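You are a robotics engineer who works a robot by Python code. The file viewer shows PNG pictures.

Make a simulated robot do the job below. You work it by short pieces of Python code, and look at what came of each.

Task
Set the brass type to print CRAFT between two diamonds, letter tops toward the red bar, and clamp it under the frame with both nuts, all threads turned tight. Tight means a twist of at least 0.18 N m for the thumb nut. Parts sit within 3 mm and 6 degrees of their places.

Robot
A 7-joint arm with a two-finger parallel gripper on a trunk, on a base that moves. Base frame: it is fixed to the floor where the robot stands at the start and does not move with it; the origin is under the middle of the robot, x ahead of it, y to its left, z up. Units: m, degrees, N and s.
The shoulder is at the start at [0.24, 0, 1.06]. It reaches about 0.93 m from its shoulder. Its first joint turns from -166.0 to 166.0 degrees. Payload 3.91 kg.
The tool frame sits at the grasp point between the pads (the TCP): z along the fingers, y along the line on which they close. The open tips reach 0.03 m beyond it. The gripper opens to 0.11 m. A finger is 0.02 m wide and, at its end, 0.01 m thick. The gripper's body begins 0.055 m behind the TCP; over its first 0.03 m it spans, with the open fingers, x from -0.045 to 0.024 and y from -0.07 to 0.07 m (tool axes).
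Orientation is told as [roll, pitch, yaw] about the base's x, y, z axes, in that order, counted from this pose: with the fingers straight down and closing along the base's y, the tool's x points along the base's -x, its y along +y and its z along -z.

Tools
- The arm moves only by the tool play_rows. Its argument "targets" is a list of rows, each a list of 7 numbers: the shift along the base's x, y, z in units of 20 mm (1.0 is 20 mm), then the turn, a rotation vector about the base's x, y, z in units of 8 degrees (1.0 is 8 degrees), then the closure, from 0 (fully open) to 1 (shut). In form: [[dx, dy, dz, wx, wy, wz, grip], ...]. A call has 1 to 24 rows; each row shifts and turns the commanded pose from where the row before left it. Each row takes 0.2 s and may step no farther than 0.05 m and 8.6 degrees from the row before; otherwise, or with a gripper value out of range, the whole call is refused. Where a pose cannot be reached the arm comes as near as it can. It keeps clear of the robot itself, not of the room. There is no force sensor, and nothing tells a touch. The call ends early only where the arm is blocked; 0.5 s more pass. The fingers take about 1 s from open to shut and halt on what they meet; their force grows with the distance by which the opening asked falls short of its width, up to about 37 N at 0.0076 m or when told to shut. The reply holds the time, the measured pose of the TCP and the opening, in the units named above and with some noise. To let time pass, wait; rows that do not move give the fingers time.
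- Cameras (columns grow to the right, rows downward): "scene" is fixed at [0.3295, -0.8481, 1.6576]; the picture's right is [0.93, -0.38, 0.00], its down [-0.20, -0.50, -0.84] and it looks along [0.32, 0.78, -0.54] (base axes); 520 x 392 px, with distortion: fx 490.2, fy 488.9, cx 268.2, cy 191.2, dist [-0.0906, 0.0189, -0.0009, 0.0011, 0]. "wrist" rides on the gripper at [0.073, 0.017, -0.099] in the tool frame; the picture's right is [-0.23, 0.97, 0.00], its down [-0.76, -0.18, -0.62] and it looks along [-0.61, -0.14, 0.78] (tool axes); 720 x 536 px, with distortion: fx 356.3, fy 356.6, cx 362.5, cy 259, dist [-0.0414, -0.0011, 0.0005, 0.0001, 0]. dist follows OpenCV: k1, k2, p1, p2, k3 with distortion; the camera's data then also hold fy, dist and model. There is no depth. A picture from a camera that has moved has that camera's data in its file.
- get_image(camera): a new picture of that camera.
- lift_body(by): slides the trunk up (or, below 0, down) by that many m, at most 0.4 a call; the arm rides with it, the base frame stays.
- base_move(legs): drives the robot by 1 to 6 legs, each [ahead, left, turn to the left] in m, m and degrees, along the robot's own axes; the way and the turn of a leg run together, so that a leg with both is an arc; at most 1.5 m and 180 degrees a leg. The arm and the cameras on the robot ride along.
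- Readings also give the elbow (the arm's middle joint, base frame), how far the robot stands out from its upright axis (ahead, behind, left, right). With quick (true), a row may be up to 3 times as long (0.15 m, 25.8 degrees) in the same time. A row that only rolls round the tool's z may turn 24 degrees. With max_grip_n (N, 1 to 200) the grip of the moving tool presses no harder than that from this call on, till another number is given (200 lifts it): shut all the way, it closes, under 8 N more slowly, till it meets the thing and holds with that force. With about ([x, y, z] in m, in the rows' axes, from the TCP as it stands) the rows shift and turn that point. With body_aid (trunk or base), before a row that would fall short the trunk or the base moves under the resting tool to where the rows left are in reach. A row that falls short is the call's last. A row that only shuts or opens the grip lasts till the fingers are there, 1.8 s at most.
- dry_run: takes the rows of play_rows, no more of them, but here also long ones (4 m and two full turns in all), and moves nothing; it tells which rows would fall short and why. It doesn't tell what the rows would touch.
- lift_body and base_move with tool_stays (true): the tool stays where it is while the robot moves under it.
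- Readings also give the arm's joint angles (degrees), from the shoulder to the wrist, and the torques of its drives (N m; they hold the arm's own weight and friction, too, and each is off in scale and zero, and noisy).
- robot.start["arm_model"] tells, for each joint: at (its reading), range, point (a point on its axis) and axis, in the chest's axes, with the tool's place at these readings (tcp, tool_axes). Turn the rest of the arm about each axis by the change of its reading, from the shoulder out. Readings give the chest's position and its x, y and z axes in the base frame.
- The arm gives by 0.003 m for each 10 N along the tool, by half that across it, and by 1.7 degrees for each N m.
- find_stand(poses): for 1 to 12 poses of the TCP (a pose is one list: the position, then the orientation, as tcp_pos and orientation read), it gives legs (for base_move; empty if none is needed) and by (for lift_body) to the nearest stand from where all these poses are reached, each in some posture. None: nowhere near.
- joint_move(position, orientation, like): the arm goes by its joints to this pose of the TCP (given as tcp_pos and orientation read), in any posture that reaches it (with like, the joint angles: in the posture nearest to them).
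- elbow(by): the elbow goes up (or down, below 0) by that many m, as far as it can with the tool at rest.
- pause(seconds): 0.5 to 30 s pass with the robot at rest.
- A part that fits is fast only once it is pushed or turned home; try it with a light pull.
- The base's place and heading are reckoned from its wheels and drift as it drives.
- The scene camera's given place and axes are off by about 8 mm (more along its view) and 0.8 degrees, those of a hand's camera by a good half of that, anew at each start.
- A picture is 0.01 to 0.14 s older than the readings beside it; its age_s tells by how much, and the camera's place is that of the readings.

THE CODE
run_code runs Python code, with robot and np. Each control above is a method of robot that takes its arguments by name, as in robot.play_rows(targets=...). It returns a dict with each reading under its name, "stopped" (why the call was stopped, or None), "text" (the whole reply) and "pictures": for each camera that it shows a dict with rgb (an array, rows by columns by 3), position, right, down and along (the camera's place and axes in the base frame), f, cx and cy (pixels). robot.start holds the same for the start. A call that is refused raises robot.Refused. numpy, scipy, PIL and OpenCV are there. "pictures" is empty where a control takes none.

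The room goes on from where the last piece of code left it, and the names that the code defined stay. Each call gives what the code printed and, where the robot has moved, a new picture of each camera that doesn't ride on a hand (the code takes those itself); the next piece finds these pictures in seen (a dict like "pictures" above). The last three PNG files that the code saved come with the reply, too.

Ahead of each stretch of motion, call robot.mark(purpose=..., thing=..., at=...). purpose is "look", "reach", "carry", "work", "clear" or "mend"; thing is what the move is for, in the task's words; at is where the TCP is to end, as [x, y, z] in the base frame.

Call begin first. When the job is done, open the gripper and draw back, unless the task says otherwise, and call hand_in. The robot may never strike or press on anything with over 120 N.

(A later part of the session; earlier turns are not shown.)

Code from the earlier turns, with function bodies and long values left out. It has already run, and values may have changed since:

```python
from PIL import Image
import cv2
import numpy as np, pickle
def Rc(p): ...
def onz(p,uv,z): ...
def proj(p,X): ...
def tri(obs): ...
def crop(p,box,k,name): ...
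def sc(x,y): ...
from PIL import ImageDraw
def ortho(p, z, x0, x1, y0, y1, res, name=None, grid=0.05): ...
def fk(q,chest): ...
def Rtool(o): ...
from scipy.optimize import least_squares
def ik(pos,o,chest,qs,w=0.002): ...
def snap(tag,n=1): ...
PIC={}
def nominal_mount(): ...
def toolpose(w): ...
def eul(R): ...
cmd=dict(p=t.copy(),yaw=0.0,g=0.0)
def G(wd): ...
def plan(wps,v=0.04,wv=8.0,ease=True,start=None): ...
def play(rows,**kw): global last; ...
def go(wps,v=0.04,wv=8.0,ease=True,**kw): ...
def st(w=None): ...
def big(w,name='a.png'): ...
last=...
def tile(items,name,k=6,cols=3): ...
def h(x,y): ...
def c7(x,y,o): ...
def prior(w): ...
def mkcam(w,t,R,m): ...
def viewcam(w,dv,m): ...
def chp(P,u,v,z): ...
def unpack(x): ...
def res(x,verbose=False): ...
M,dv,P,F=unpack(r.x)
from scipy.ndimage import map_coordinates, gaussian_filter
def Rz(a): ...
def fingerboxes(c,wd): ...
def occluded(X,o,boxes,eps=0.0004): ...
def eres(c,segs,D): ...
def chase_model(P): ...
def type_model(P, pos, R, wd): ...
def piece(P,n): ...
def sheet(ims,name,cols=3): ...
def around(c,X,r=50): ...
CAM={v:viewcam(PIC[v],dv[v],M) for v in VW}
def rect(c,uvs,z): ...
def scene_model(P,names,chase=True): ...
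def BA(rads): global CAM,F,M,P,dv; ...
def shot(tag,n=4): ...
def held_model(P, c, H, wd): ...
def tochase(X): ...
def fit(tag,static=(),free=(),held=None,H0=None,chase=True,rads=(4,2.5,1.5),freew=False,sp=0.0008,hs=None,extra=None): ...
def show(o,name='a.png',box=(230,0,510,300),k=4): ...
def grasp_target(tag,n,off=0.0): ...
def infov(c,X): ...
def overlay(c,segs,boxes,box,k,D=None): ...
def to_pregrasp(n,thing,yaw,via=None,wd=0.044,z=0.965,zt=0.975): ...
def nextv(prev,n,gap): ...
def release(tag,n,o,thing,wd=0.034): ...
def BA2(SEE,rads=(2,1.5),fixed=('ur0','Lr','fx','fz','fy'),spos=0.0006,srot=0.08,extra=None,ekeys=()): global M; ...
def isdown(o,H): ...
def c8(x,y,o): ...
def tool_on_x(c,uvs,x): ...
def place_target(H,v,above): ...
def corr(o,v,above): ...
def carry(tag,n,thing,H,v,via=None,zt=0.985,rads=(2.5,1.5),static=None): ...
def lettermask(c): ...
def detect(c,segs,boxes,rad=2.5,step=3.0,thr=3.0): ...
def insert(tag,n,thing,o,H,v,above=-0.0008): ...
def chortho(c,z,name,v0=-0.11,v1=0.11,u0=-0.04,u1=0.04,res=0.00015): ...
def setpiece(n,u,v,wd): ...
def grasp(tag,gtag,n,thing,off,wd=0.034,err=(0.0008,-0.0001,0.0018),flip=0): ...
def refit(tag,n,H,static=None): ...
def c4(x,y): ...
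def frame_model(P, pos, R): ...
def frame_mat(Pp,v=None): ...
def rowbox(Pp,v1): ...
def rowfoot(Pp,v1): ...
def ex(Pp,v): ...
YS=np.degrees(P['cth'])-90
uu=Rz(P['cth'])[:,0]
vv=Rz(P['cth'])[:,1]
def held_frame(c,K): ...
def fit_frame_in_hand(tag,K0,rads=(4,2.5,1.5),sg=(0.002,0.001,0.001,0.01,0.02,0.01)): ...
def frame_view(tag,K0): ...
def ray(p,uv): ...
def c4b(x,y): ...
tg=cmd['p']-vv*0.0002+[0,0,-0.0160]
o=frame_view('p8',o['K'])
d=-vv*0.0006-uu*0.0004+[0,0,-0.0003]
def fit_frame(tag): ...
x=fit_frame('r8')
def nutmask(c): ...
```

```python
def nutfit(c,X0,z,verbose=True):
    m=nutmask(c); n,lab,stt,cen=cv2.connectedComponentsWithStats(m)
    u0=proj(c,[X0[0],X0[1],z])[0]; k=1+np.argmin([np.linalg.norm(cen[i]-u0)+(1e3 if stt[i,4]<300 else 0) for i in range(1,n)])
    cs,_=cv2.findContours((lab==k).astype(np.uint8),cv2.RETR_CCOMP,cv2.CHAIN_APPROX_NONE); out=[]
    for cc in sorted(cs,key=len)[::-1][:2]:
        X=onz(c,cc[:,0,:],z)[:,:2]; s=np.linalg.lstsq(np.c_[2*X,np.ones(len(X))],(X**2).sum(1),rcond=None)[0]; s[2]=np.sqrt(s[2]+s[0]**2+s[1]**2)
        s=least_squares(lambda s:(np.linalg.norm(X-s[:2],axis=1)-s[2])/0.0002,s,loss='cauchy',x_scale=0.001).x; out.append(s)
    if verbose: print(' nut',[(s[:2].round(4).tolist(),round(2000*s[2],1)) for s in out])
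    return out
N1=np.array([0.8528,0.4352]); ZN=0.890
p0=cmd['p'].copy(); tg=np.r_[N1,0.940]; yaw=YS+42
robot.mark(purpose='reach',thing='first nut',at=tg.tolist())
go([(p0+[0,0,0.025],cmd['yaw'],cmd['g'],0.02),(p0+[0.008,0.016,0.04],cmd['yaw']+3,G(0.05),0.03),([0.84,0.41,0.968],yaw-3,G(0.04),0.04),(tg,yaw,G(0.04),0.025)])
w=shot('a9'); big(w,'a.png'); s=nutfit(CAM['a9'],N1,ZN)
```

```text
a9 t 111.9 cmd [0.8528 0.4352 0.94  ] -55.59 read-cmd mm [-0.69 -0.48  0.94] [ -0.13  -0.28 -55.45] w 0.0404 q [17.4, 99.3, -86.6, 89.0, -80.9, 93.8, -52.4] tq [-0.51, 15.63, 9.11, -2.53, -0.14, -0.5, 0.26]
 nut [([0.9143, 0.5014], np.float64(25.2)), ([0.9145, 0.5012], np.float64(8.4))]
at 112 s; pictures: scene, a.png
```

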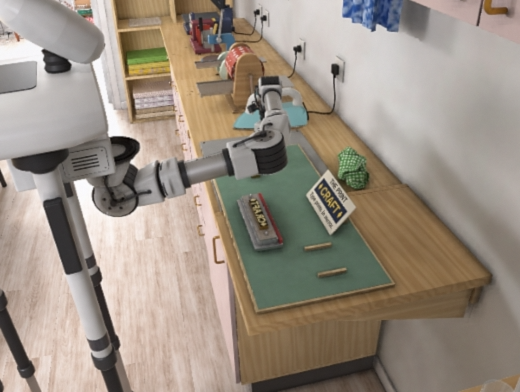

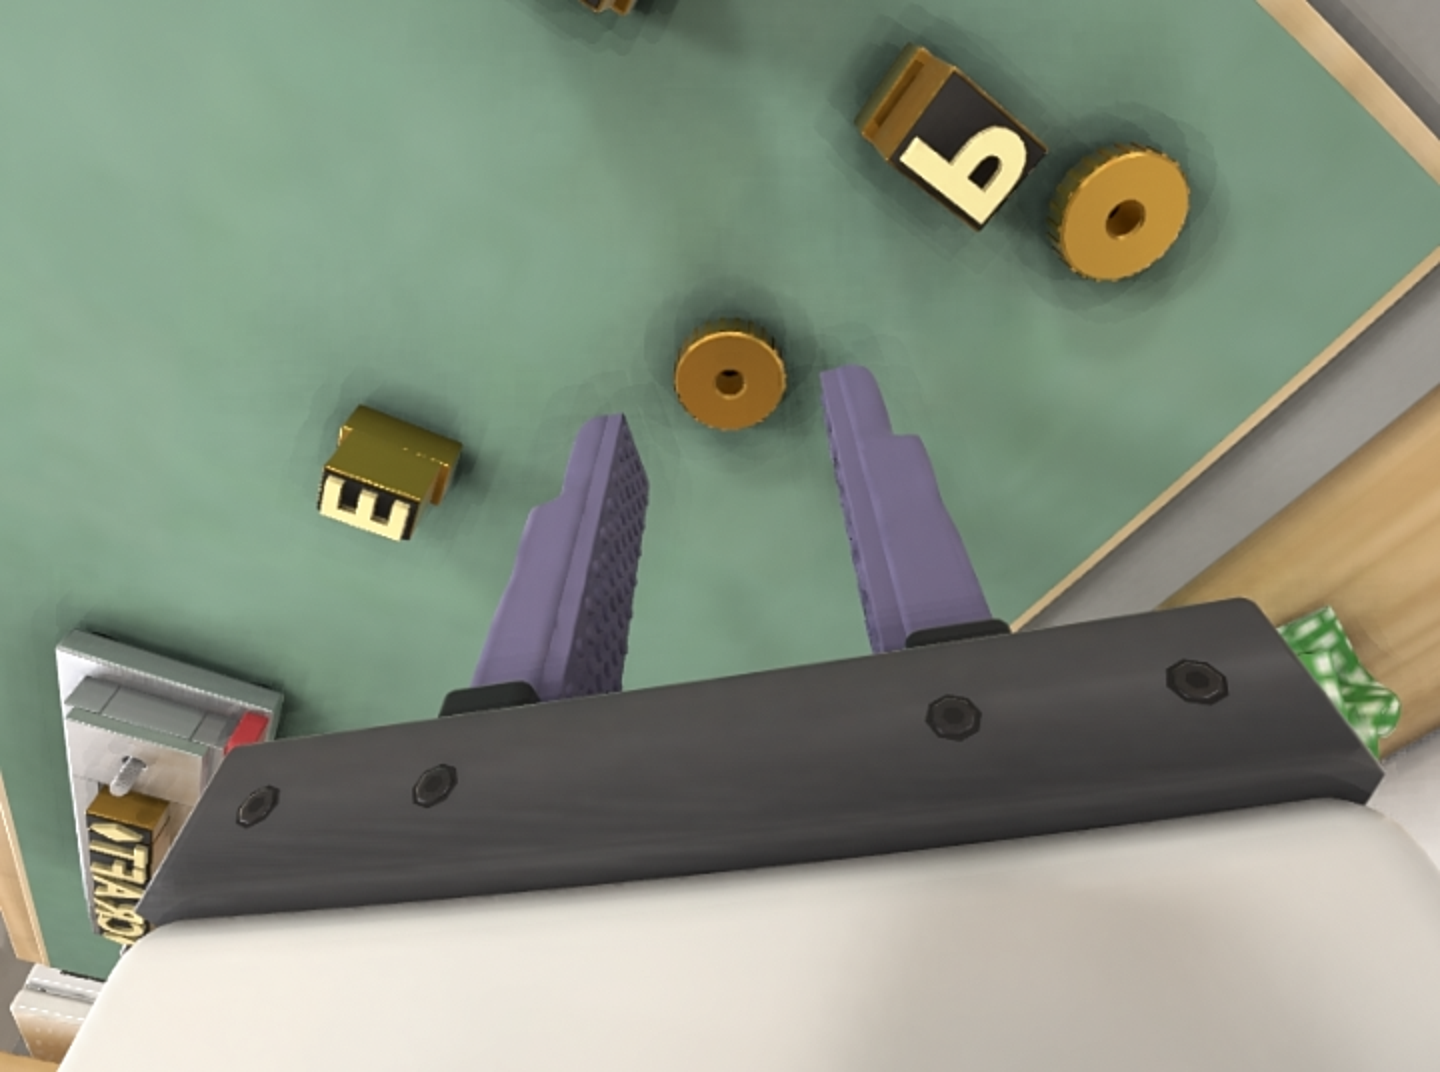

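```python
def circ_detect(c,cen,r,rad,boxes=(),angs=None,thr=4):
    img=c['rgb'].astype(float); o=np.array(c['position']); out=[]
    a=np.radians(np.arange(0,360,6.)) if angs is None else angs
    dirs=np.c_[np.cos(a),np.sin(a),0*a]; X=cen+r*dirs
    ok=~occluded(X,o,list(boxes)+[(q[0],q[1],q[2]+0.0008) for q in fingerboxes(c,c['last']['gripper_width'])])
    ds=np.arange(-rad-1,rad+1.01,0.25)
    for d_,x in zip(dirs[ok],X[ok]):
        uv=proj(c,x)[0]; tg=proj(c,x+0.0001*np.array([-d_[1],d_[0],0]))[0]-uv; tg/=np.linalg.norm(tg); nn=np.array([-tg[1],tg[0]])
        pts=uv+ds[:,None,None]*nn+np.arange(-1,1.1,1)[None,:,None]*tg
        pr=np.stack([map_coordinates(img[...,k],[pts[...,1],pts[...,0]],order=1,mode='nearest').mean(1) for k in range(3)],1)
        g=gaussian_filter(np.linalg.norm(pr[4:]-pr[:-4],axis=1),1.0); dd=ds[2:-2]
        pk=[k for k in range(1,len(g)-1) if g[k]>=g[k-1] and g[k]>g[k+1] and g[k]>thr]
        if not pk: continue
        k=max(pk,key=lambda k:g[k]*np.exp(-0.5*(dd[k]/(rad*0.8))**2)); sub=0.5*(g[k-1]-g[k+1])/(g[k-1]-2*g[k]+g[k+1])*0.25
        out.append(uv+(dd[k]+sub)*nn)
    return np.array(out)
RN=0.0128;RH=0.0038
def nutfit(c,X0,z,rads=(6,3,2),freez=False,freer=False,verbose=True):
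    x=np.array([X0[0],X0[1],z,RN,RH])
    for rad in rads:
        A=circ_detect(c,x[:3],x[3],rad); B=circ_detect(c,x[:3],x[4],min(rad,4))
        def f(y):
            return np.r_[(np.linalg.norm(onz(c,A,y[2])[:,:2]-y[:2],axis=1)-y[3])/0.0002,(np.linalg.norm(onz(c,B,y[2])[:,:2]-y[:2],axis=1)-y[4])/0.0003,
               (y[2]-z)/(0.005 if freez else 1e-6),(y[3]-RN)/(0.002 if freer else 1e-6),(y[4]-RH)/(0.002 if freer else 0.00003)]
        x=least_squares(f,x,loss='soft_l1',x_scale=0.001).x
    if verbose: print(' nut',x[:3],'dia %.2f %.2f'%(x[3]*2000,x[4]*2000),'in tool',((x[:3]-c['t'])@c['R']*1000).round(2),len(A),len(B))
    return x
def nutshow(c,x,k=7,r=55):
    box=around(c,x[:3],r); I=Image.fromarray(c['rgb']).crop(box).resize((2*r*k,2*r*k),Image.BICUBIC); d=ImageDraw.Draw(I); a=np.radians(np.arange(0,360,8.))
    for rr,dz in((x[3],0),(x[4],0),(x[3],-0.01)):
        for u,v in (proj(c,x[:3]+np.c_[rr*np.cos(a),rr*np.sin(a),0*a+dz])-box[:2]+0.5)*k: d.ellipse([u-1,v-1,u+1,v+1],fill=(0,255,255) if dz==0 else (255,0,255))
    return I
x1=nutfit(CAM['a9'],N1,ZN,freer=True); x2=nutfit(CAM['a9'],[0.9143,0.5014],ZN,freer=True); x3=nutfit(CAM['a8'],N1,ZN,freer=True)
sheet([nutshow(CAM['a9'],x1,6,45),nutshow(CAM['a9'],x2,6,45),nutshow(CAM['a8'],x3,6,45)],'a.png')
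# finger section: support distance of the outer silhouette
for tag in('w1','w2','w3','w5','a9','a7','a5b','g7','g2'):
    c=viewcam(PIC[tag],np.zeros(6),M); wd=PIC[tag]['last']['gripper_width']; oc=(np.array(c['position'])-c['t'])@c['R']; im=c['rgb'].astype(float); pur=im[...,2]-im[...,1]
    for s in(1,-1):
        hs_=[]
        for z in(0.010,0.015,0.020):
            ys=np.arange(0.006,0.016,0.00005); X=np.c_[np.full(len(ys),0.0094),s*(wd/2+ys),np.full(len(ys),z)]
            uv=proj(c,c['t']+X@c['R'].T); pv=map_coordinates(pur,[uv[:,1],uv[:,0]],order=1); mid=(pv[:20].mean()+pv[-20:].mean())/2
            k=np.argmax(pv<mid); q=X[k,:2]; al=np.arctan2(s*(q[1]-oc[1]),oc[0]-q[0]); hs_.append(0.0094*np.sin(al)+ys[k]*np.cos(al))
        print(tag,s,'alpha %.0f'%np.degrees(al),'h',np.round(np.array(hs_)*1000,2),'box(10,10) %.2f'%(10*np.sin(al)+10*np.cos(al)))
```

```text
nut [0.852  0.4351 0.89  ] dia 26.21 6.72 in tool [ 0.61  0.19 50.93] 60 60
 nut [0.9143 0.5013 0.89  ] dia 26.08 7.49 in tool [19.84 89.09 50.64] 60 60
 nut [0.8523 0.4353 0.89  ] dia 25.39 7.81 in tool [ 60.98 -71.54  55.8 ] 60 60
w1 1 alpha 36 h [13.76 14.14 15.68] box(10,10) 13.95
w1 -1 alpha 50 h [13.67 13.99 14.05] box(10,10) 14.09
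w2 1 alpha 29 h [13.61 13.84 13.84] box(10,10) 13.60
w2 -1 alpha 47 h [13.77 14.08 14.22] box(10,10) 14.14
w3 1 alpha 21 h [13.12 13.37 13.32] box(10,10) 12.87
w3 -1 alpha 41 h [13.94 14.13 14.13] box(10,10) 14.11
w5 1 alpha 13 h [12.5  12.56 12.61] box(10,10) 12.02
w5 -1 alpha 36 h [13.94 14.23 14.35] box(10,10) 13.98
a9 1 alpha 11 h [12.6  12.6  12.55] box(10,10) 11.73
a9 -1 alpha 35 h [14.06 14.23 14.23] box(10,10) 13.91
a7 1 alpha 12 h [12.6  12.65 12.65] box(10,10) 11.85
a7 -1 alpha 35 h [13.91 14.08 14.12] box(10,10) 13.93
a5b 1 alpha 6 h [12.15 12.15 12.04] box(10,10) 11.01
a5b -1 alpha 31 h [13.83 14.1  14.05] box(10,10) 13.72
g7 1 alpha 4 h [12.17 12.17 12.  ] box(10,10) 10.70
g7 -1 alpha 29 h [13.84 14.07 14.07] box(10,10) 13.62
g2 1 alpha 4 h [12.12 12.06 12.06] box(10,10) 10.71
g2 -1 alpha 29 h [13.8  14.2  14.16] box(10,10) 13.63
at 112 s; pictures: a.png
```

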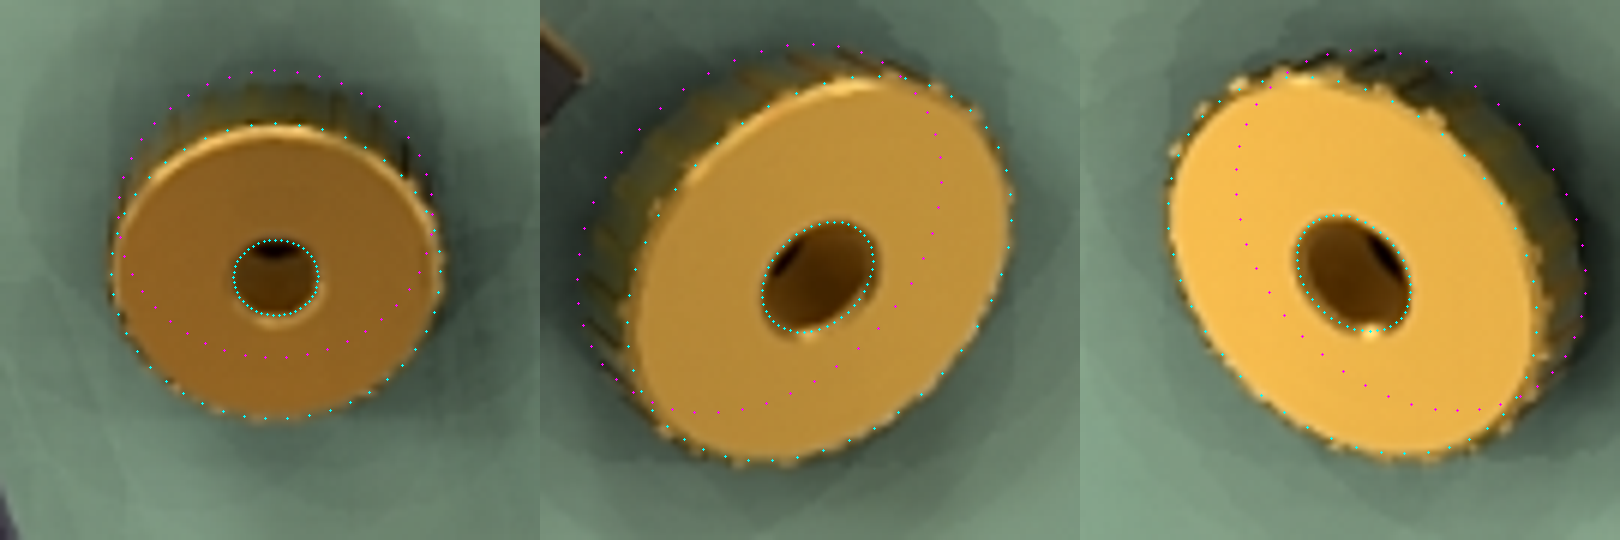

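```python
RN=0.0130;RH=0.0036
tg=np.array([0.8521,0.4351,0.915])-np.array([-0.0002,-0.0002,0.0012])
robot.mark(purpose='reach',thing='first nut',at=tg.tolist())
rows,_=plan([(tg,cmd['yaw'],G(0.034),0.009)])
play(rows+[[0,0,0,0,0,0,1.0]],max_grip_n=15)
w=shot('g9'); x=nutfit(CAM['g9'],N1,ZN); nutshow(CAM['g9'],x).save('b.png')
NH=(x[:3]-CAM['g9']['t'])@CAM['g9']['R']
P.update(Lst=0.0883,zs=0.920)
def chase_view(tag,extraB=[]):
    w=shot(tag)
    def exf(Pp):
        S,B=frame_mat(Pp); return S,B+[rowbox(Pp,0.064)]+extraB
    return fit(tag,rads=(5,3,1.5),extra=exf)
def nutbox(X): return (np.array(X)-[0,0,0.005],np.eye(3),np.array([0.0145,0.0145,0.0065]))
if 0.024<last['gripper_width']<0.028:
    E0=np.array([0.0003,0.0004,0.0022])
    SL=chp(P,0,P['Lst'],P['zs']); tg=SL+[0,0,0.004+0.010]-Rtool([0,0,cmd['yaw']])@NH-E0; p0=cmd['p'].copy(); print(tg)
    robot.mark(purpose='carry',thing='first nut',at=tg.tolist())
    go([(p0+[0,0,0.03],cmd['yaw'],1,0.02),(p0+[-0.008,-0.014,0.052],cmd['yaw'],1,0.03),(tg+[0.004,0.006,0.014],cmd['yaw'],1,0.04),(tg,cmd['yaw'],1,0.008)])
    o=chase_view('h9',[nutbox(SL+[0,0,0.014])]); show(o,'a.png',(200,0,560,340),3)
    c=o['c']; Xn=c['t']+c['R']@NH; x=nutfit(c,Xn,Xn[2],rads=(3,2)); print('nut uv',tochase(x[:3])*1000)
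```

```text
g9 t 114.2 cmd [0.8523 0.4353 0.9138] -55.59 read-cmd mm [ 1.12 -0.53  2.8 ] [ -0.19  -0.32 -55.48] w 0.0253 q [17.4, 97.6, -88.4, 89.4, -82.6, 92.0, -52.2] tq [-0.66, 16.17, 8.8, -2.62, -0.04, -0.38, 0.12]
 nut [0.8535 0.4345 0.89  ] dia 26.00 7.10 in tool [-0.14 -0.04 26.6 ] 40 60
[0.7085 0.232  0.9584]
h9 t 117.1 cmd [0.7085 0.232  0.9584] -55.59 read-cmd mm [ 0.01 -0.15  3.59] [ -0.16   0.06 -55.45] w 0.0253 q [57.3, 98.5, -75.0, 129.6, -73.7, 96.0, -50.2] tq [-0.39, 12.15, 7.38, -3.54, -0.05, -0.38, 0.16]
 fit n 283 rms 0.22 dv [-0.07  0.08 -1.7 ] [-0.   -0.01  0.02] tool-cmd mm [-0.07 -0.06  1.89] yaw -55.44
 nut [0.7083 0.2317 0.9337] dia 26.00 7.17 in tool [-0.16 -0.11 26.6 ] 41 60
nut uv [ -0.4128  87.7015 933.6897]
at 117 s; pictures: scene, b.png, a.png
```

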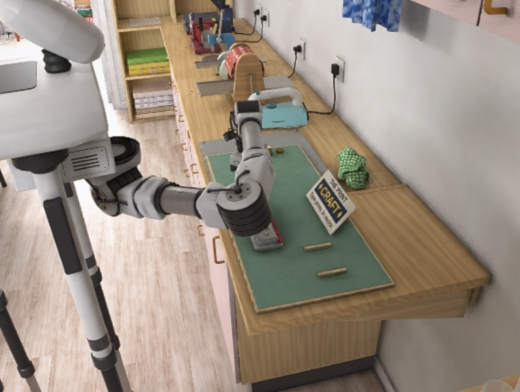

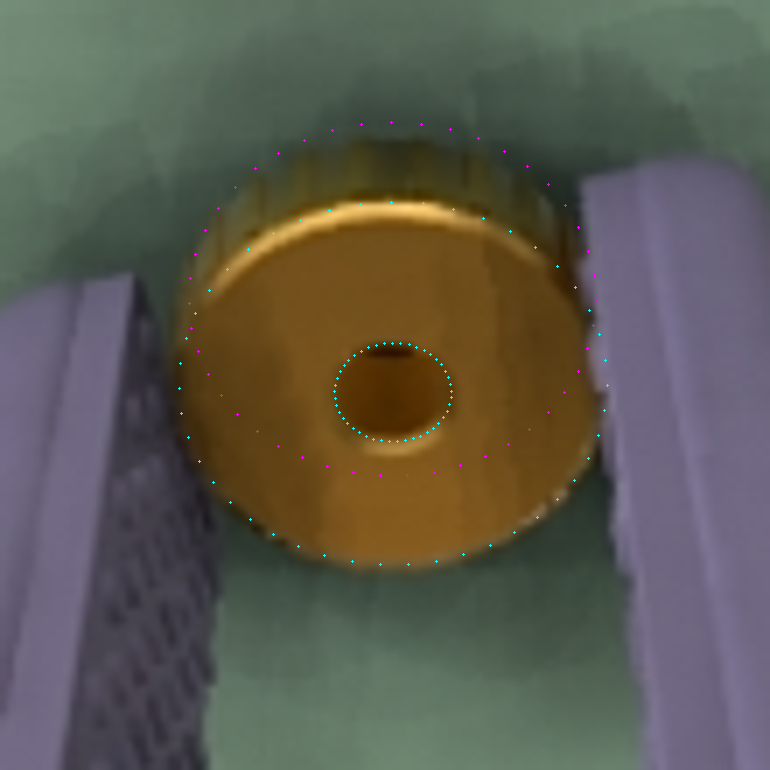

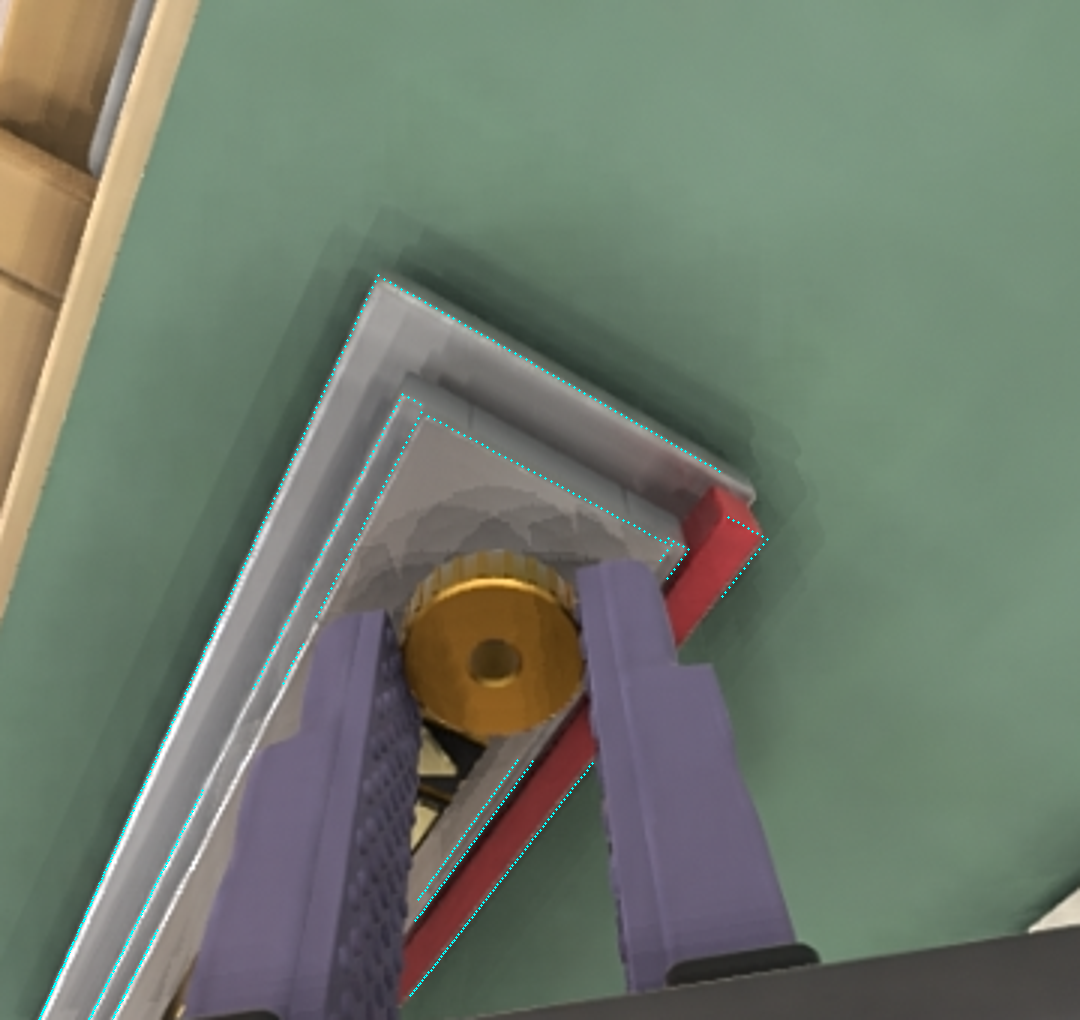

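```python
def nut_state(tag,S,show_=True):
    c0=None; w=shot(tag); c=CAM[tag]; Xn=c['t']+c['R']@NH
    def exf(Pp):
        s,B=frame_mat(Pp); return s,B+[rowbox(Pp,0.064),nutbox(Xn)]
    o=fit(tag,rads=(5,3,1.5),extra=exf); c=o['c']; Xn=c['t']+c['R']@NH
    x=nutfit(c,Xn,Xn[2],rads=(4,2)); print(' nut uv',(tochase(x[:3])*1000).round(2),'tip z %.4f'%(c['t'][2]-0.03))
    if show_: sheet([overlay(c,o['S'],o['B'],(220,60,520,330),3),nutshow(c,x,7,55)],'a.png',2)
    return o,x
tg=cmd['p']+uu*0.0001+vv*0.0001+[0,0,-0.0078]
robot.mark(purpose='work',thing='first nut onto the left stud',at=tg.tolist())
go([(tg,cmd['yaw'],1,0.002)],ease=False)
o,x=nut_state('n1',SL)
```

```text
n1 t 118.3 cmd [0.7086 0.2321 0.9506] -55.59 read-cmd mm [ 0.45 -0.16 -0.47] [ -0.13   0.04 -55.49] w 0.0253 q [57.1, 96.5, -76.5, 130.3, -76.1, 96.1, -49.8] tq [0.01, 11.84, 7.77, -3.01, -0.02, -0.49, 0.06]
 fit n 290 rms 0.28 dv [-0.2  -0.05  0.7 ] [-0.02 -0.01  0.07] tool-cmd mm [ 0.25 -0.21  0.23] yaw -55.43
 nut [0.7086 0.2316 0.9242] dia 26.00 7.03 in tool [-0.06 -0.25 26.6 ] 41 60
 nut uv [ -0.13  87.67 924.23] tip z 0.9208
at 118 s; pictures: scene, a.png
```

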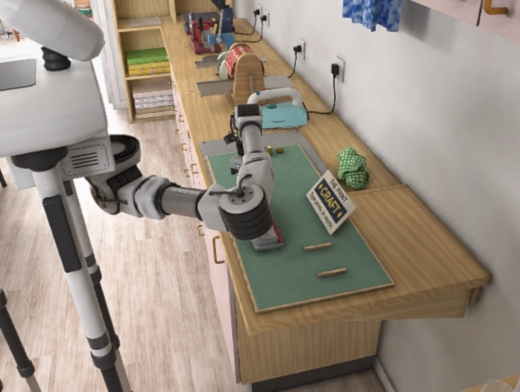

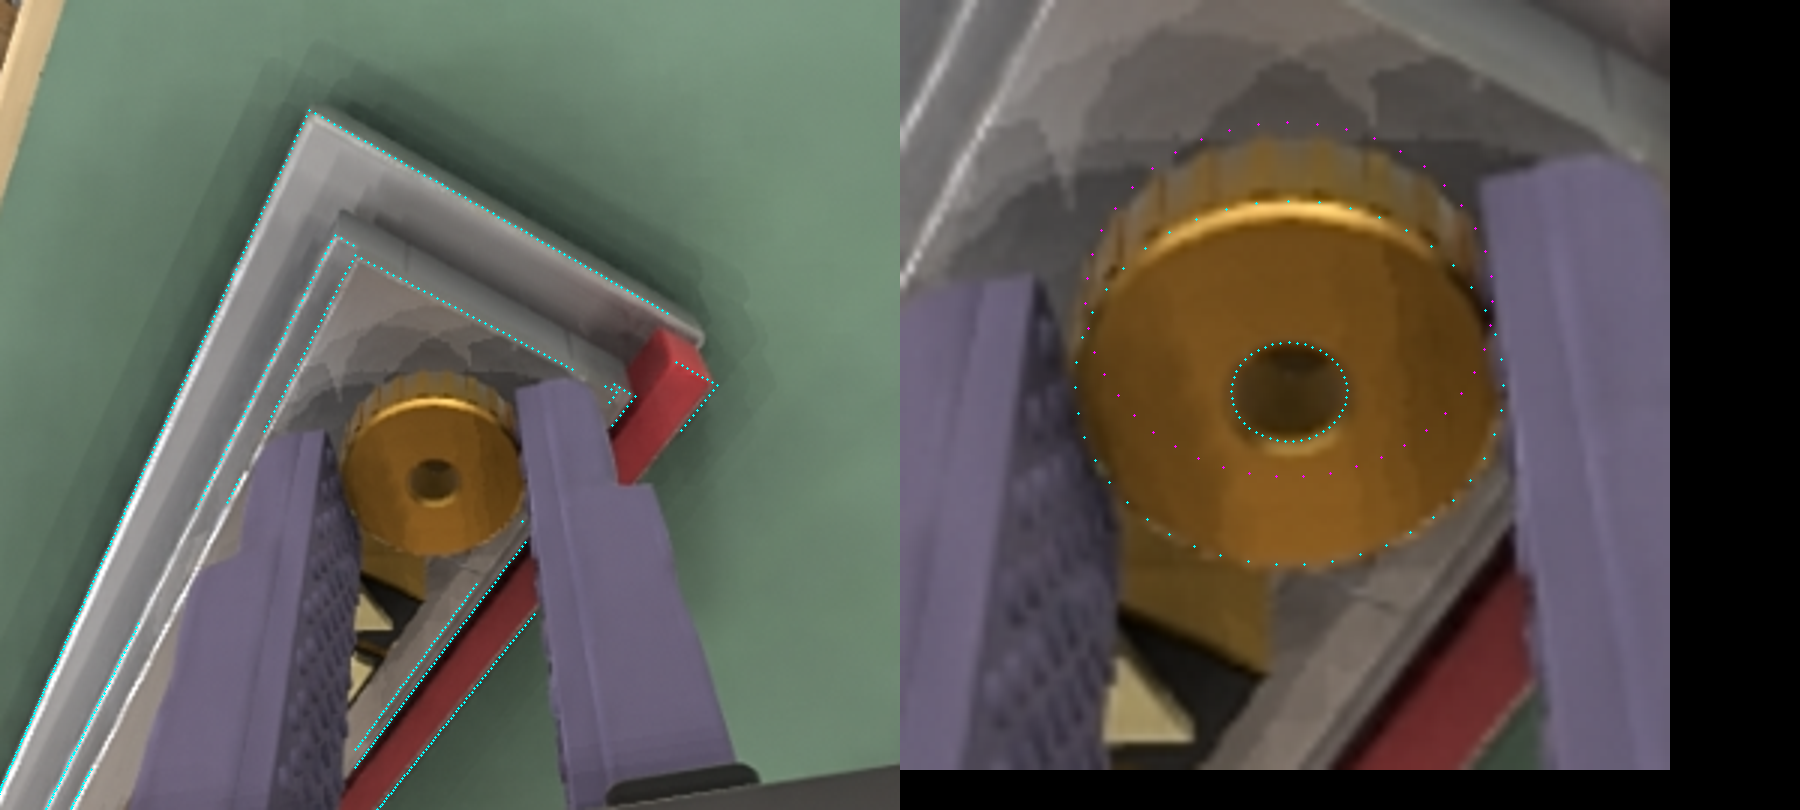

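```python
tg=cmd['p']+vv*0.0003+[0,0,-0.003]
robot.mark(purpose='work',thing='first nut onto the left stud',at=tg.tolist())
go([(tg,cmd['yaw'],1,0.0015)],ease=False)
o,x=nut_state('n2',SL)
```

```text
n2 t 119.1 cmd [0.7086 0.2323 0.9476] -55.59 read-cmd mm [ 0.23 -0.18  0.98] [ -0.24   0.02 -55.49] w 0.0253 q [57.0, 96.4, -76.8, 130.3, -76.4, 96.0, -49.7] tq [-0.43, 11.93, 7.16, -3.65, 0.02, -0.56, 0.12]
 fit n 291 rms 0.33 dv [ 0.34 -0.15 -0.01] [-0.05 -0.02  0.04] tool-cmd mm [ 0.57 -0.33  0.97] yaw -55.45
 nut [0.7091 0.2316 0.922 ] dia 26.00 7.04 in tool [-0.25 -0.17 26.6 ] 40 60
 nut uv [  0.37  87.76 921.97] tip z 0.9186
at 119 s; pictures: scene, a.png
```

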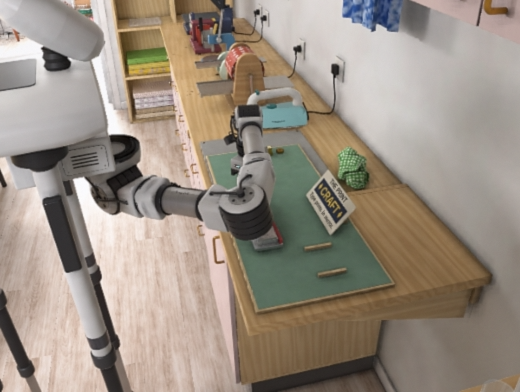

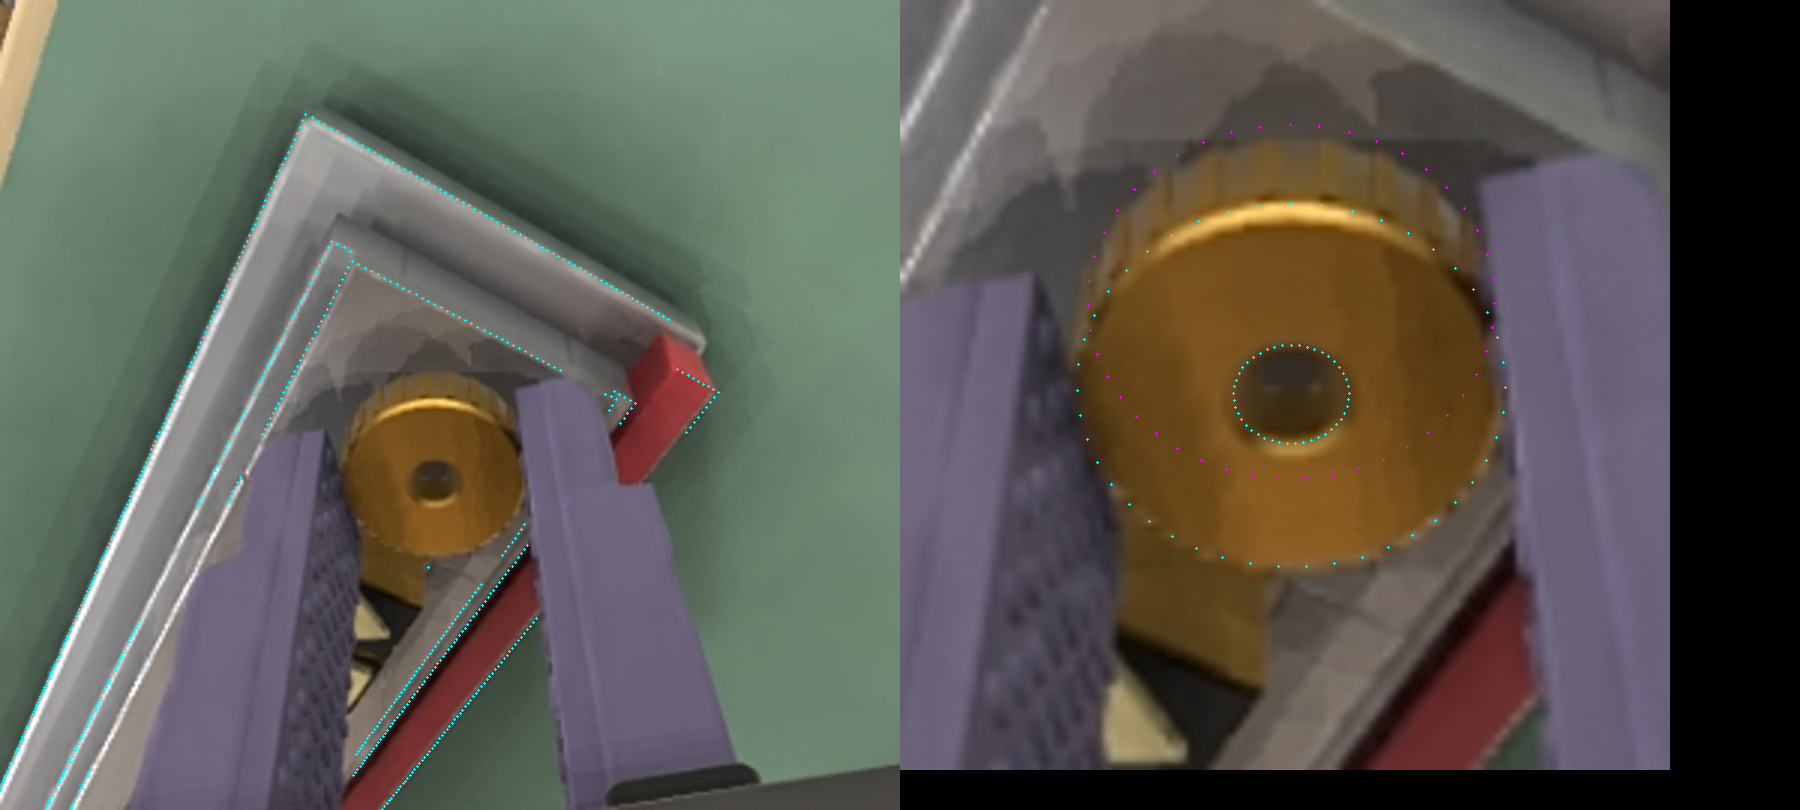

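```python
tg=cmd['p']+[0,0,-0.002]
robot.mark(purpose='work',thing='first nut onto the left stud',at=tg.tolist())
go([(tg,cmd['yaw'],1,0.001)],ease=False)
o,x=nut_state('n3',SL)
```

```text
n3 t 119.7 cmd [0.7086 0.2323 0.9456] -55.59 read-cmd mm [ 0.31 -0.23  2.63] [ -0.01  -0.07 -55.47] w 0.0253 q [57.1, 96.3, -76.8, 130.5, -76.7, 95.9, -49.7] tq [-0.66, 10.59, 4.54, -1.2, 0.62, -0.61, 0.16]
 fit n 289 rms 0.31 dv [ 0.13 -0.12  0.25] [-0.05 -0.01  0.04] tool-cmd mm [ 0.44 -0.35  2.88] yaw -55.43
 nut [0.7091 0.2316 0.9219] dia 26.00 7.09 in tool [-0.3 -0.2 26.6] 41 60
 nut uv [  0.36  87.69 921.88] tip z 0.9185
at 120 s; pictures: scene, a.png
```

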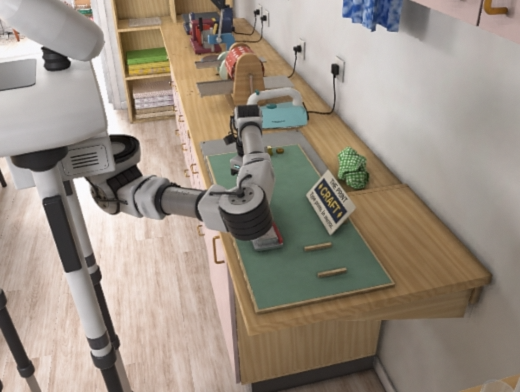

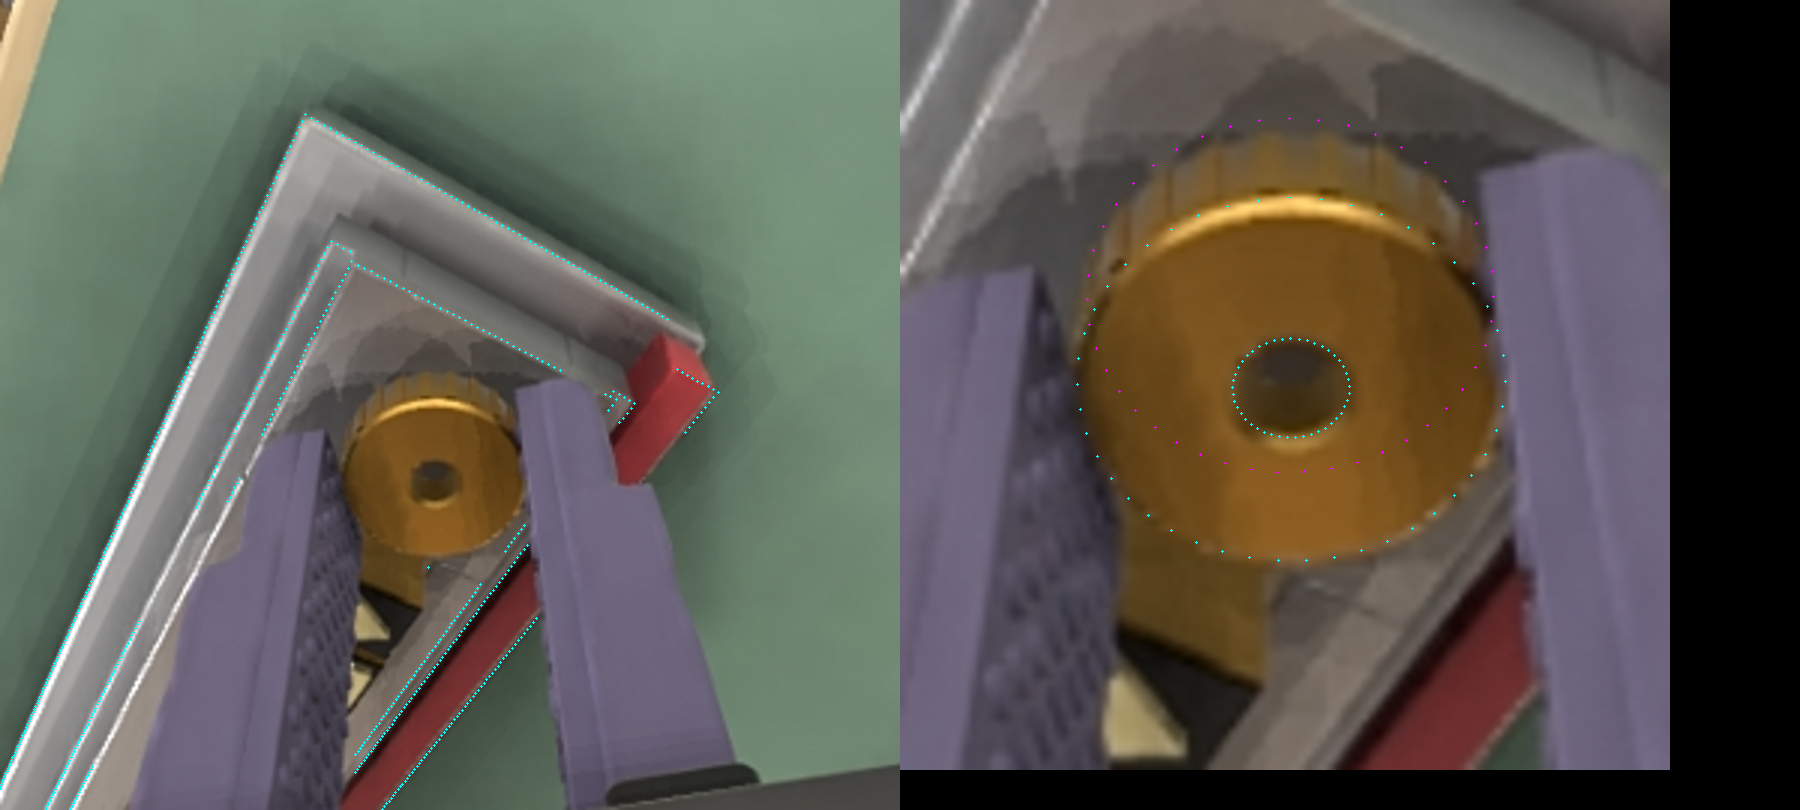

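```python
def roll(deg,g,mx=22):
    n=int(np.ceil(abs(deg)/mx)); 
    return [[0,0,0,0,0,deg/n/8,g] for i in range(n)]
robot.mark(purpose='work',thing='first nut, screwing on',at=cmd['p'].tolist())
play(roll(-84,1.0,14))
o,x=nut_state('n4',SL)
```

```text
n4 t 121.4 cmd [0.7086 0.2323 0.9456] -139.59 read-cmd mm [ 0.23 -0.33  2.18] [   0.05   -0.08 -139.22] w 0.0256 q [58.9, 105.7, -81.0, 130.5, -72.3, 86.6, 31.6] tq [-0.07, 11.27, 6.11, -2.48, 0.39, -0.84, 0.18]
 fit n 265 rms 0.28 dv [-0.9   0.04 -2.86] [-0.04 -0.   -0.  ] tool-cmd mm [-0.68 -0.29 -0.68] yaw -139.22
 nut [0.707  0.2315 0.9183] dia 26.00 7.29 in tool [-1.06 -0.19 26.6 ] 42 60
 nut uv [ -1.69  87.29 918.32] tip z 0.9149
at 121 s; pictures: scene, a.png
```

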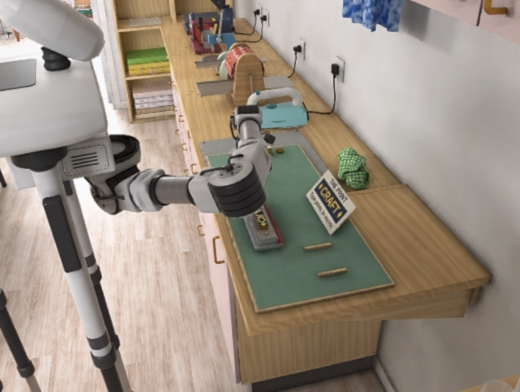

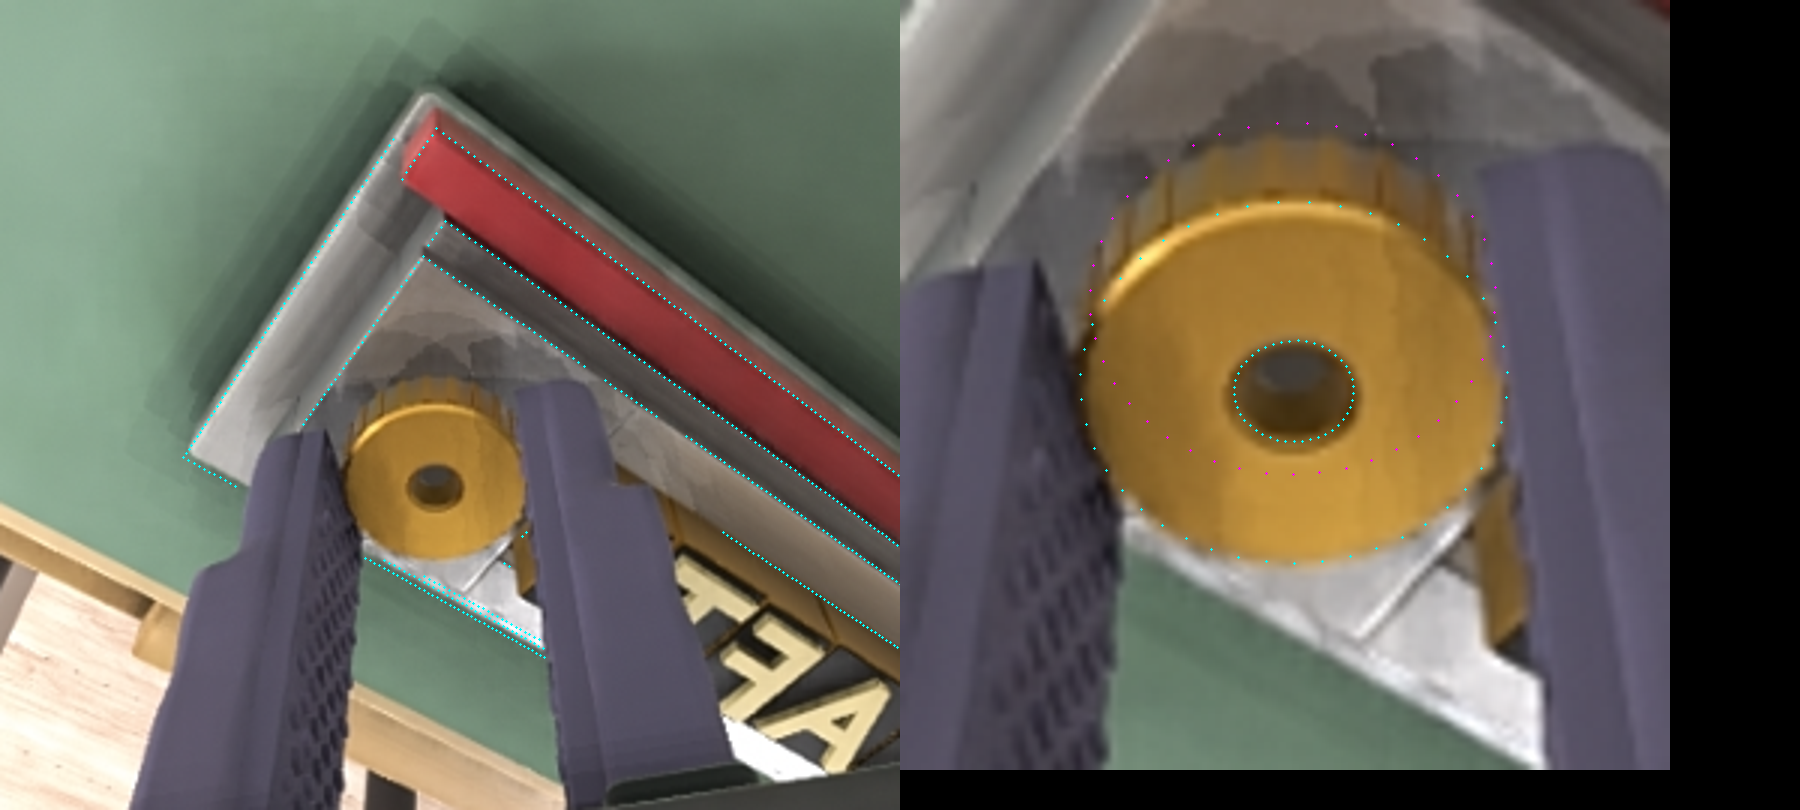

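```python
def nut_height(c,x,S):
    o=np.array(c['position']); d=(x[:3]-o); s=((S[:2]-o[:2])@d[:2])/(d[:2]@d[:2]); X=o+s*d
    return X[2],np.linalg.norm(X[:2]-S[:2])
def nut_state(tag,S,show_=True,zg=None):
    global ZG
    w=shot(tag); c=CAM[tag]; Xn=np.r_[S[:2],ZG]
    def exf(Pp):
        s,B=frame_mat(Pp); return s,B+[rowbox(Pp,0.064),nutbox(Xn)]
    o=fit(tag,rads=(5,3,1.5),extra=exf); c=o['c']
    x=nutfit(c,Xn,Xn[2],rads=(6,4,2),verbose=False); z,lat=nut_height(c,x,S); x=nutfit(c,S,z,rads=(3,2),verbose=False); z,lat=nut_height(c,x,S); ZG=z
    print(' NUT top %.2f lateral %.2f'%(z*1000,lat*1000),'in tool',((np.r_[S[:2],z]-c['t'])@c['R']*1000).round(2),'tool uv',(tochase(c['t'])[:2]*1000).round(2),'tip %.1f'%((c['t'][2]-0.03)*1000),'T7',last['joint torques'][6],'yaw lag %.2f'%(last['orientation'][2]-((cmd['yaw']+180)%360-180)))
    if show_: sheet([overlay(c,o['S'],o['B'],(220,60,520,330),3),nutshow(c,x,7,55)],'a.png',2)
    return o,x
ZG=0.922
for t in('n2','n3','n4'):
    c=CAM[t]; Xn=c['t']+c['R']@NH; x=nutfit(c,Xn,Xn[2],rads=(4,2),verbose=False); print(t,nut_height(c,x,SL))
YA=YS+40; YB=YS-40
def stroke(thing,dxyz=(0,0,0),follow=0.0005,wd=0.031,mx=20,force=15):
    dxyz=np.array(dxyz,float)+[0,0,follow]
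    rows=[[0,0,0,0,0,0,G(wd)]]
    back=YA-cmd['yaw']
    if np.abs(dxyz).max()>1e-5: 
        rows+=[[*(dxyz/0.02),0,0,1.0,G(wd)]]; back-=8
    rows+=roll(back,G(wd),mx+3)+[[0,0,0,0,0,0,1.0]]
    rows+=[[0,0,-follow/0.02,0,0,-1.0,1.0]]+roll(YB-YA+8,1.0,mx-2)
    robot.mark(purpose='work',thing=thing,at=(cmd['p']+dxyz-[0,0,follow]).tolist())
    return play([[float(v) for v in r] for r in rows],max_grip_n=force)
stroke('first nut, screwing on',dxyz=[0.0002,0.0003,-0.0036])
o,x=nut_state('n5',SL)
```

```text
n2 (np.float64(0.9229988105999066), np.float64(5.673974983402101e-05))
n3 (np.float64(0.9229819336958515), np.float64(1.1355494310785277e-05))
n4 (np.float64(0.921358606238855), np.float64(0.00018118692555153985))
n5 t 125.7 cmd [0.7088 0.2326 0.942 ] -137.59 read-cmd mm [ 0.11 -0.75  0.67] [   0.14    0.11 -137.66] w 0.0255 q [58.9, 105.1, -81.4, 130.8, -73.1, 86.5, 30.2] tq [-0.01, 11.53, 6.51, -3.24, 0.12, -0.55, 0.15]
 fit n 264 rms 0.33 dv [-0.91  0.13 -1.75] [-0.03  0.03  0.  ] tool-cmd mm [-0.79 -0.62 -1.08] yaw -137.66
 NUT top 921.41 lateral 0.02 in tool [ 0.69  0.34 19.52] tool uv [-0.75 88.  ] tip 910.9 T7 0.15 yaw lag -0.11
at 126 s; pictures: scene, a.png
```

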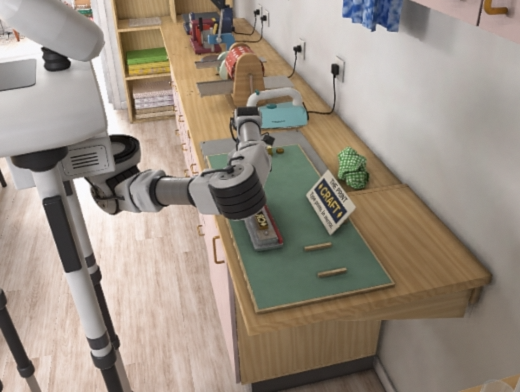

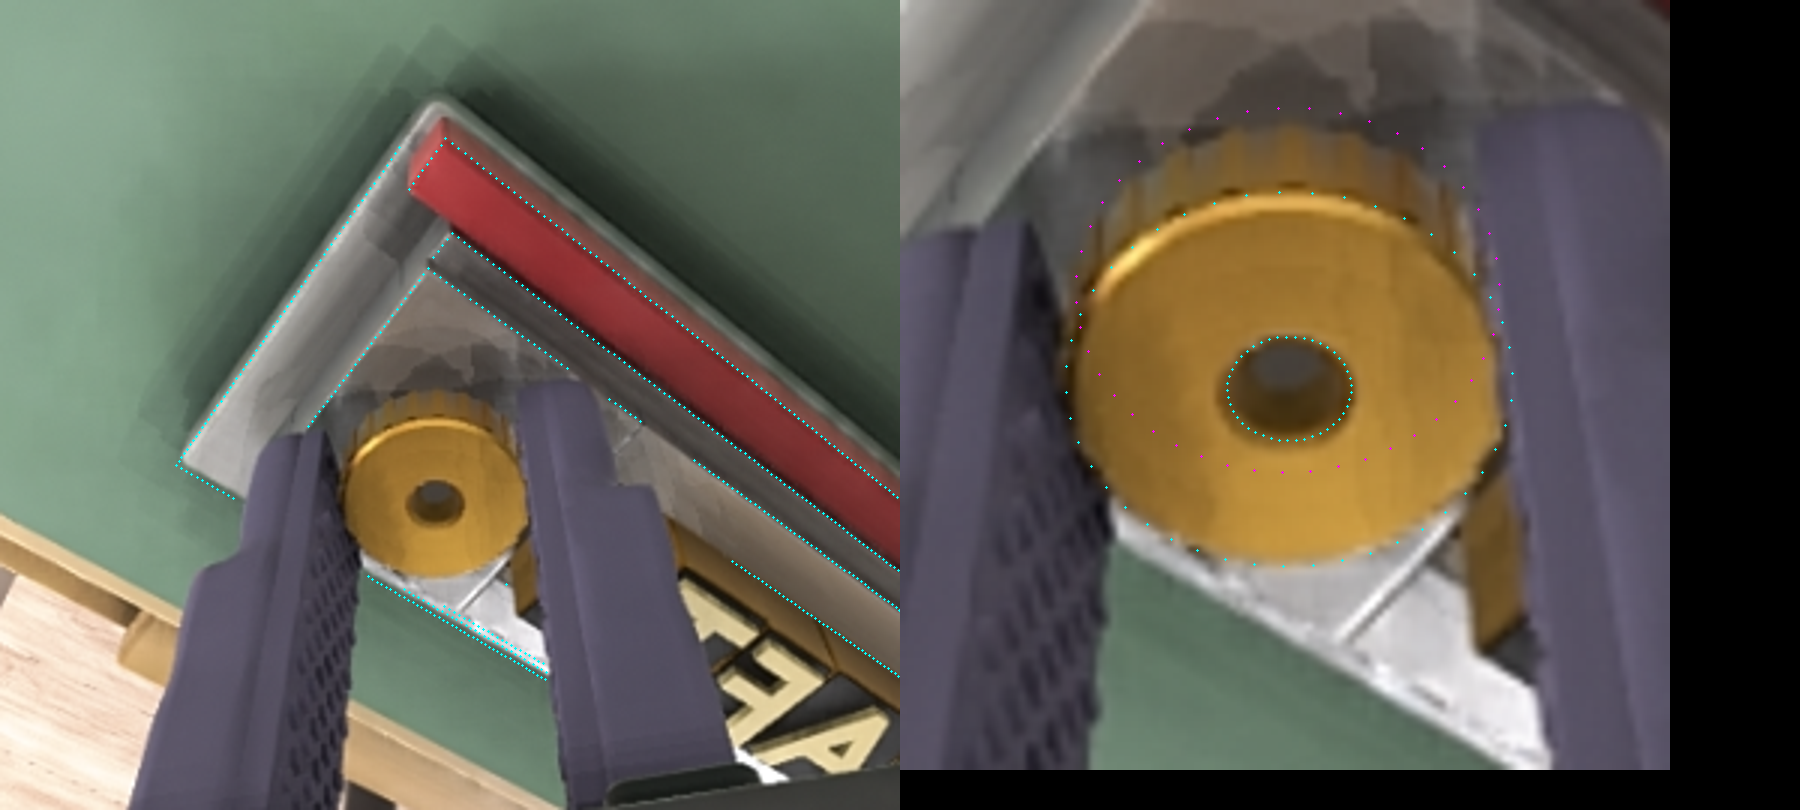

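```python
ims=[]
for i in range(3):
    if not stroke('first nut, screwing on',dxyz=[0.0002,0.0002,0.0005] if i==0 else (0,0,0)): break
    o,x=nut_state('n%d'%(6+i),SL,show_=False); ims.append(nutshow(o['c'],x,6,48))
    if abs(last['joint torques'][6]-0.16)>0.17: break
sheet(ims,'a.png')
```

```text
n6 t 130.5 cmd [0.709  0.2328 0.9425] -137.59 read-cmd mm [ 0.59 -0.45  0.48] [  -0.14   -0.11 -137.25] w 0.0252 q [58.7, 105.2, -81.4, 130.5, -72.8, 86.6, 29.7] tq [-0.99, 12.59, 9.16, -3.97, 0.39, -0.5, 0.23]
 fit n 269 rms 0.38 dv [-0.71  0.19 -2.09] [-0.03  0.1  -0.02] tool-cmd mm [-0.13 -0.26 -1.61] yaw -137.27
 NUT top 921.88 lateral 0.20 in tool [-0.24  0.27 19.01] tool uv [ 0.03 88.66] tip 910.9 T7 0.23 yaw lag 0.39
n7 t 135.3 cmd [0.709  0.2328 0.9425] -137.59 read-cmd mm [ 0.59 -0.23  3.01] [  -0.05    0.12 -137.51] w 0.0251 q [59.0, 105.8, -80.9, 130.4, -72.1, 86.4, 29.7] tq [-0.68, 11.19, 6.66, -4.28, -0.14, -0.51, 0.13]
 fit n 278 rms 0.42 dv [-0.95 -0.25 -2.88] [-0.02  0.11 -0.01] tool-cmd mm [-0.36 -0.47  0.13] yaw -137.51
 NUT top 921.43 lateral 0.04 in tool [ 0.    0.25 21.2 ] tool uv [-0.17 88.43] tip 912.6 T7 0.13 yaw lag 0.09
n8 t 139.6 cmd [0.709  0.2328 0.9425] -137.59 read-cmd mm [-0.33 -0.72  1.5 ] [   0.05    0.17 -137.67] w 0.0255 q [58.9, 105.1, -80.9, 130.7, -72.8, 86.8, 30.2] tq [-0.56, 11.75, 7.86, -4.27, 0.27, -0.68, 0.23]
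 fit n 281 rms 0.42 dv [-0.17  0.18 -2.1 ] [-0.02  0.11  0.  ] tool-cmd mm [-0.49 -0.54 -0.6 ] yaw -137.67
 NUT top 921.30 lateral 0.15 in tool [ 0.13  0.26 20.61] tool uv [-0.29 88.35] tip 911.9 T7 0.23 yaw lag -0.11
at 140 s; pictures: scene, a.png
```

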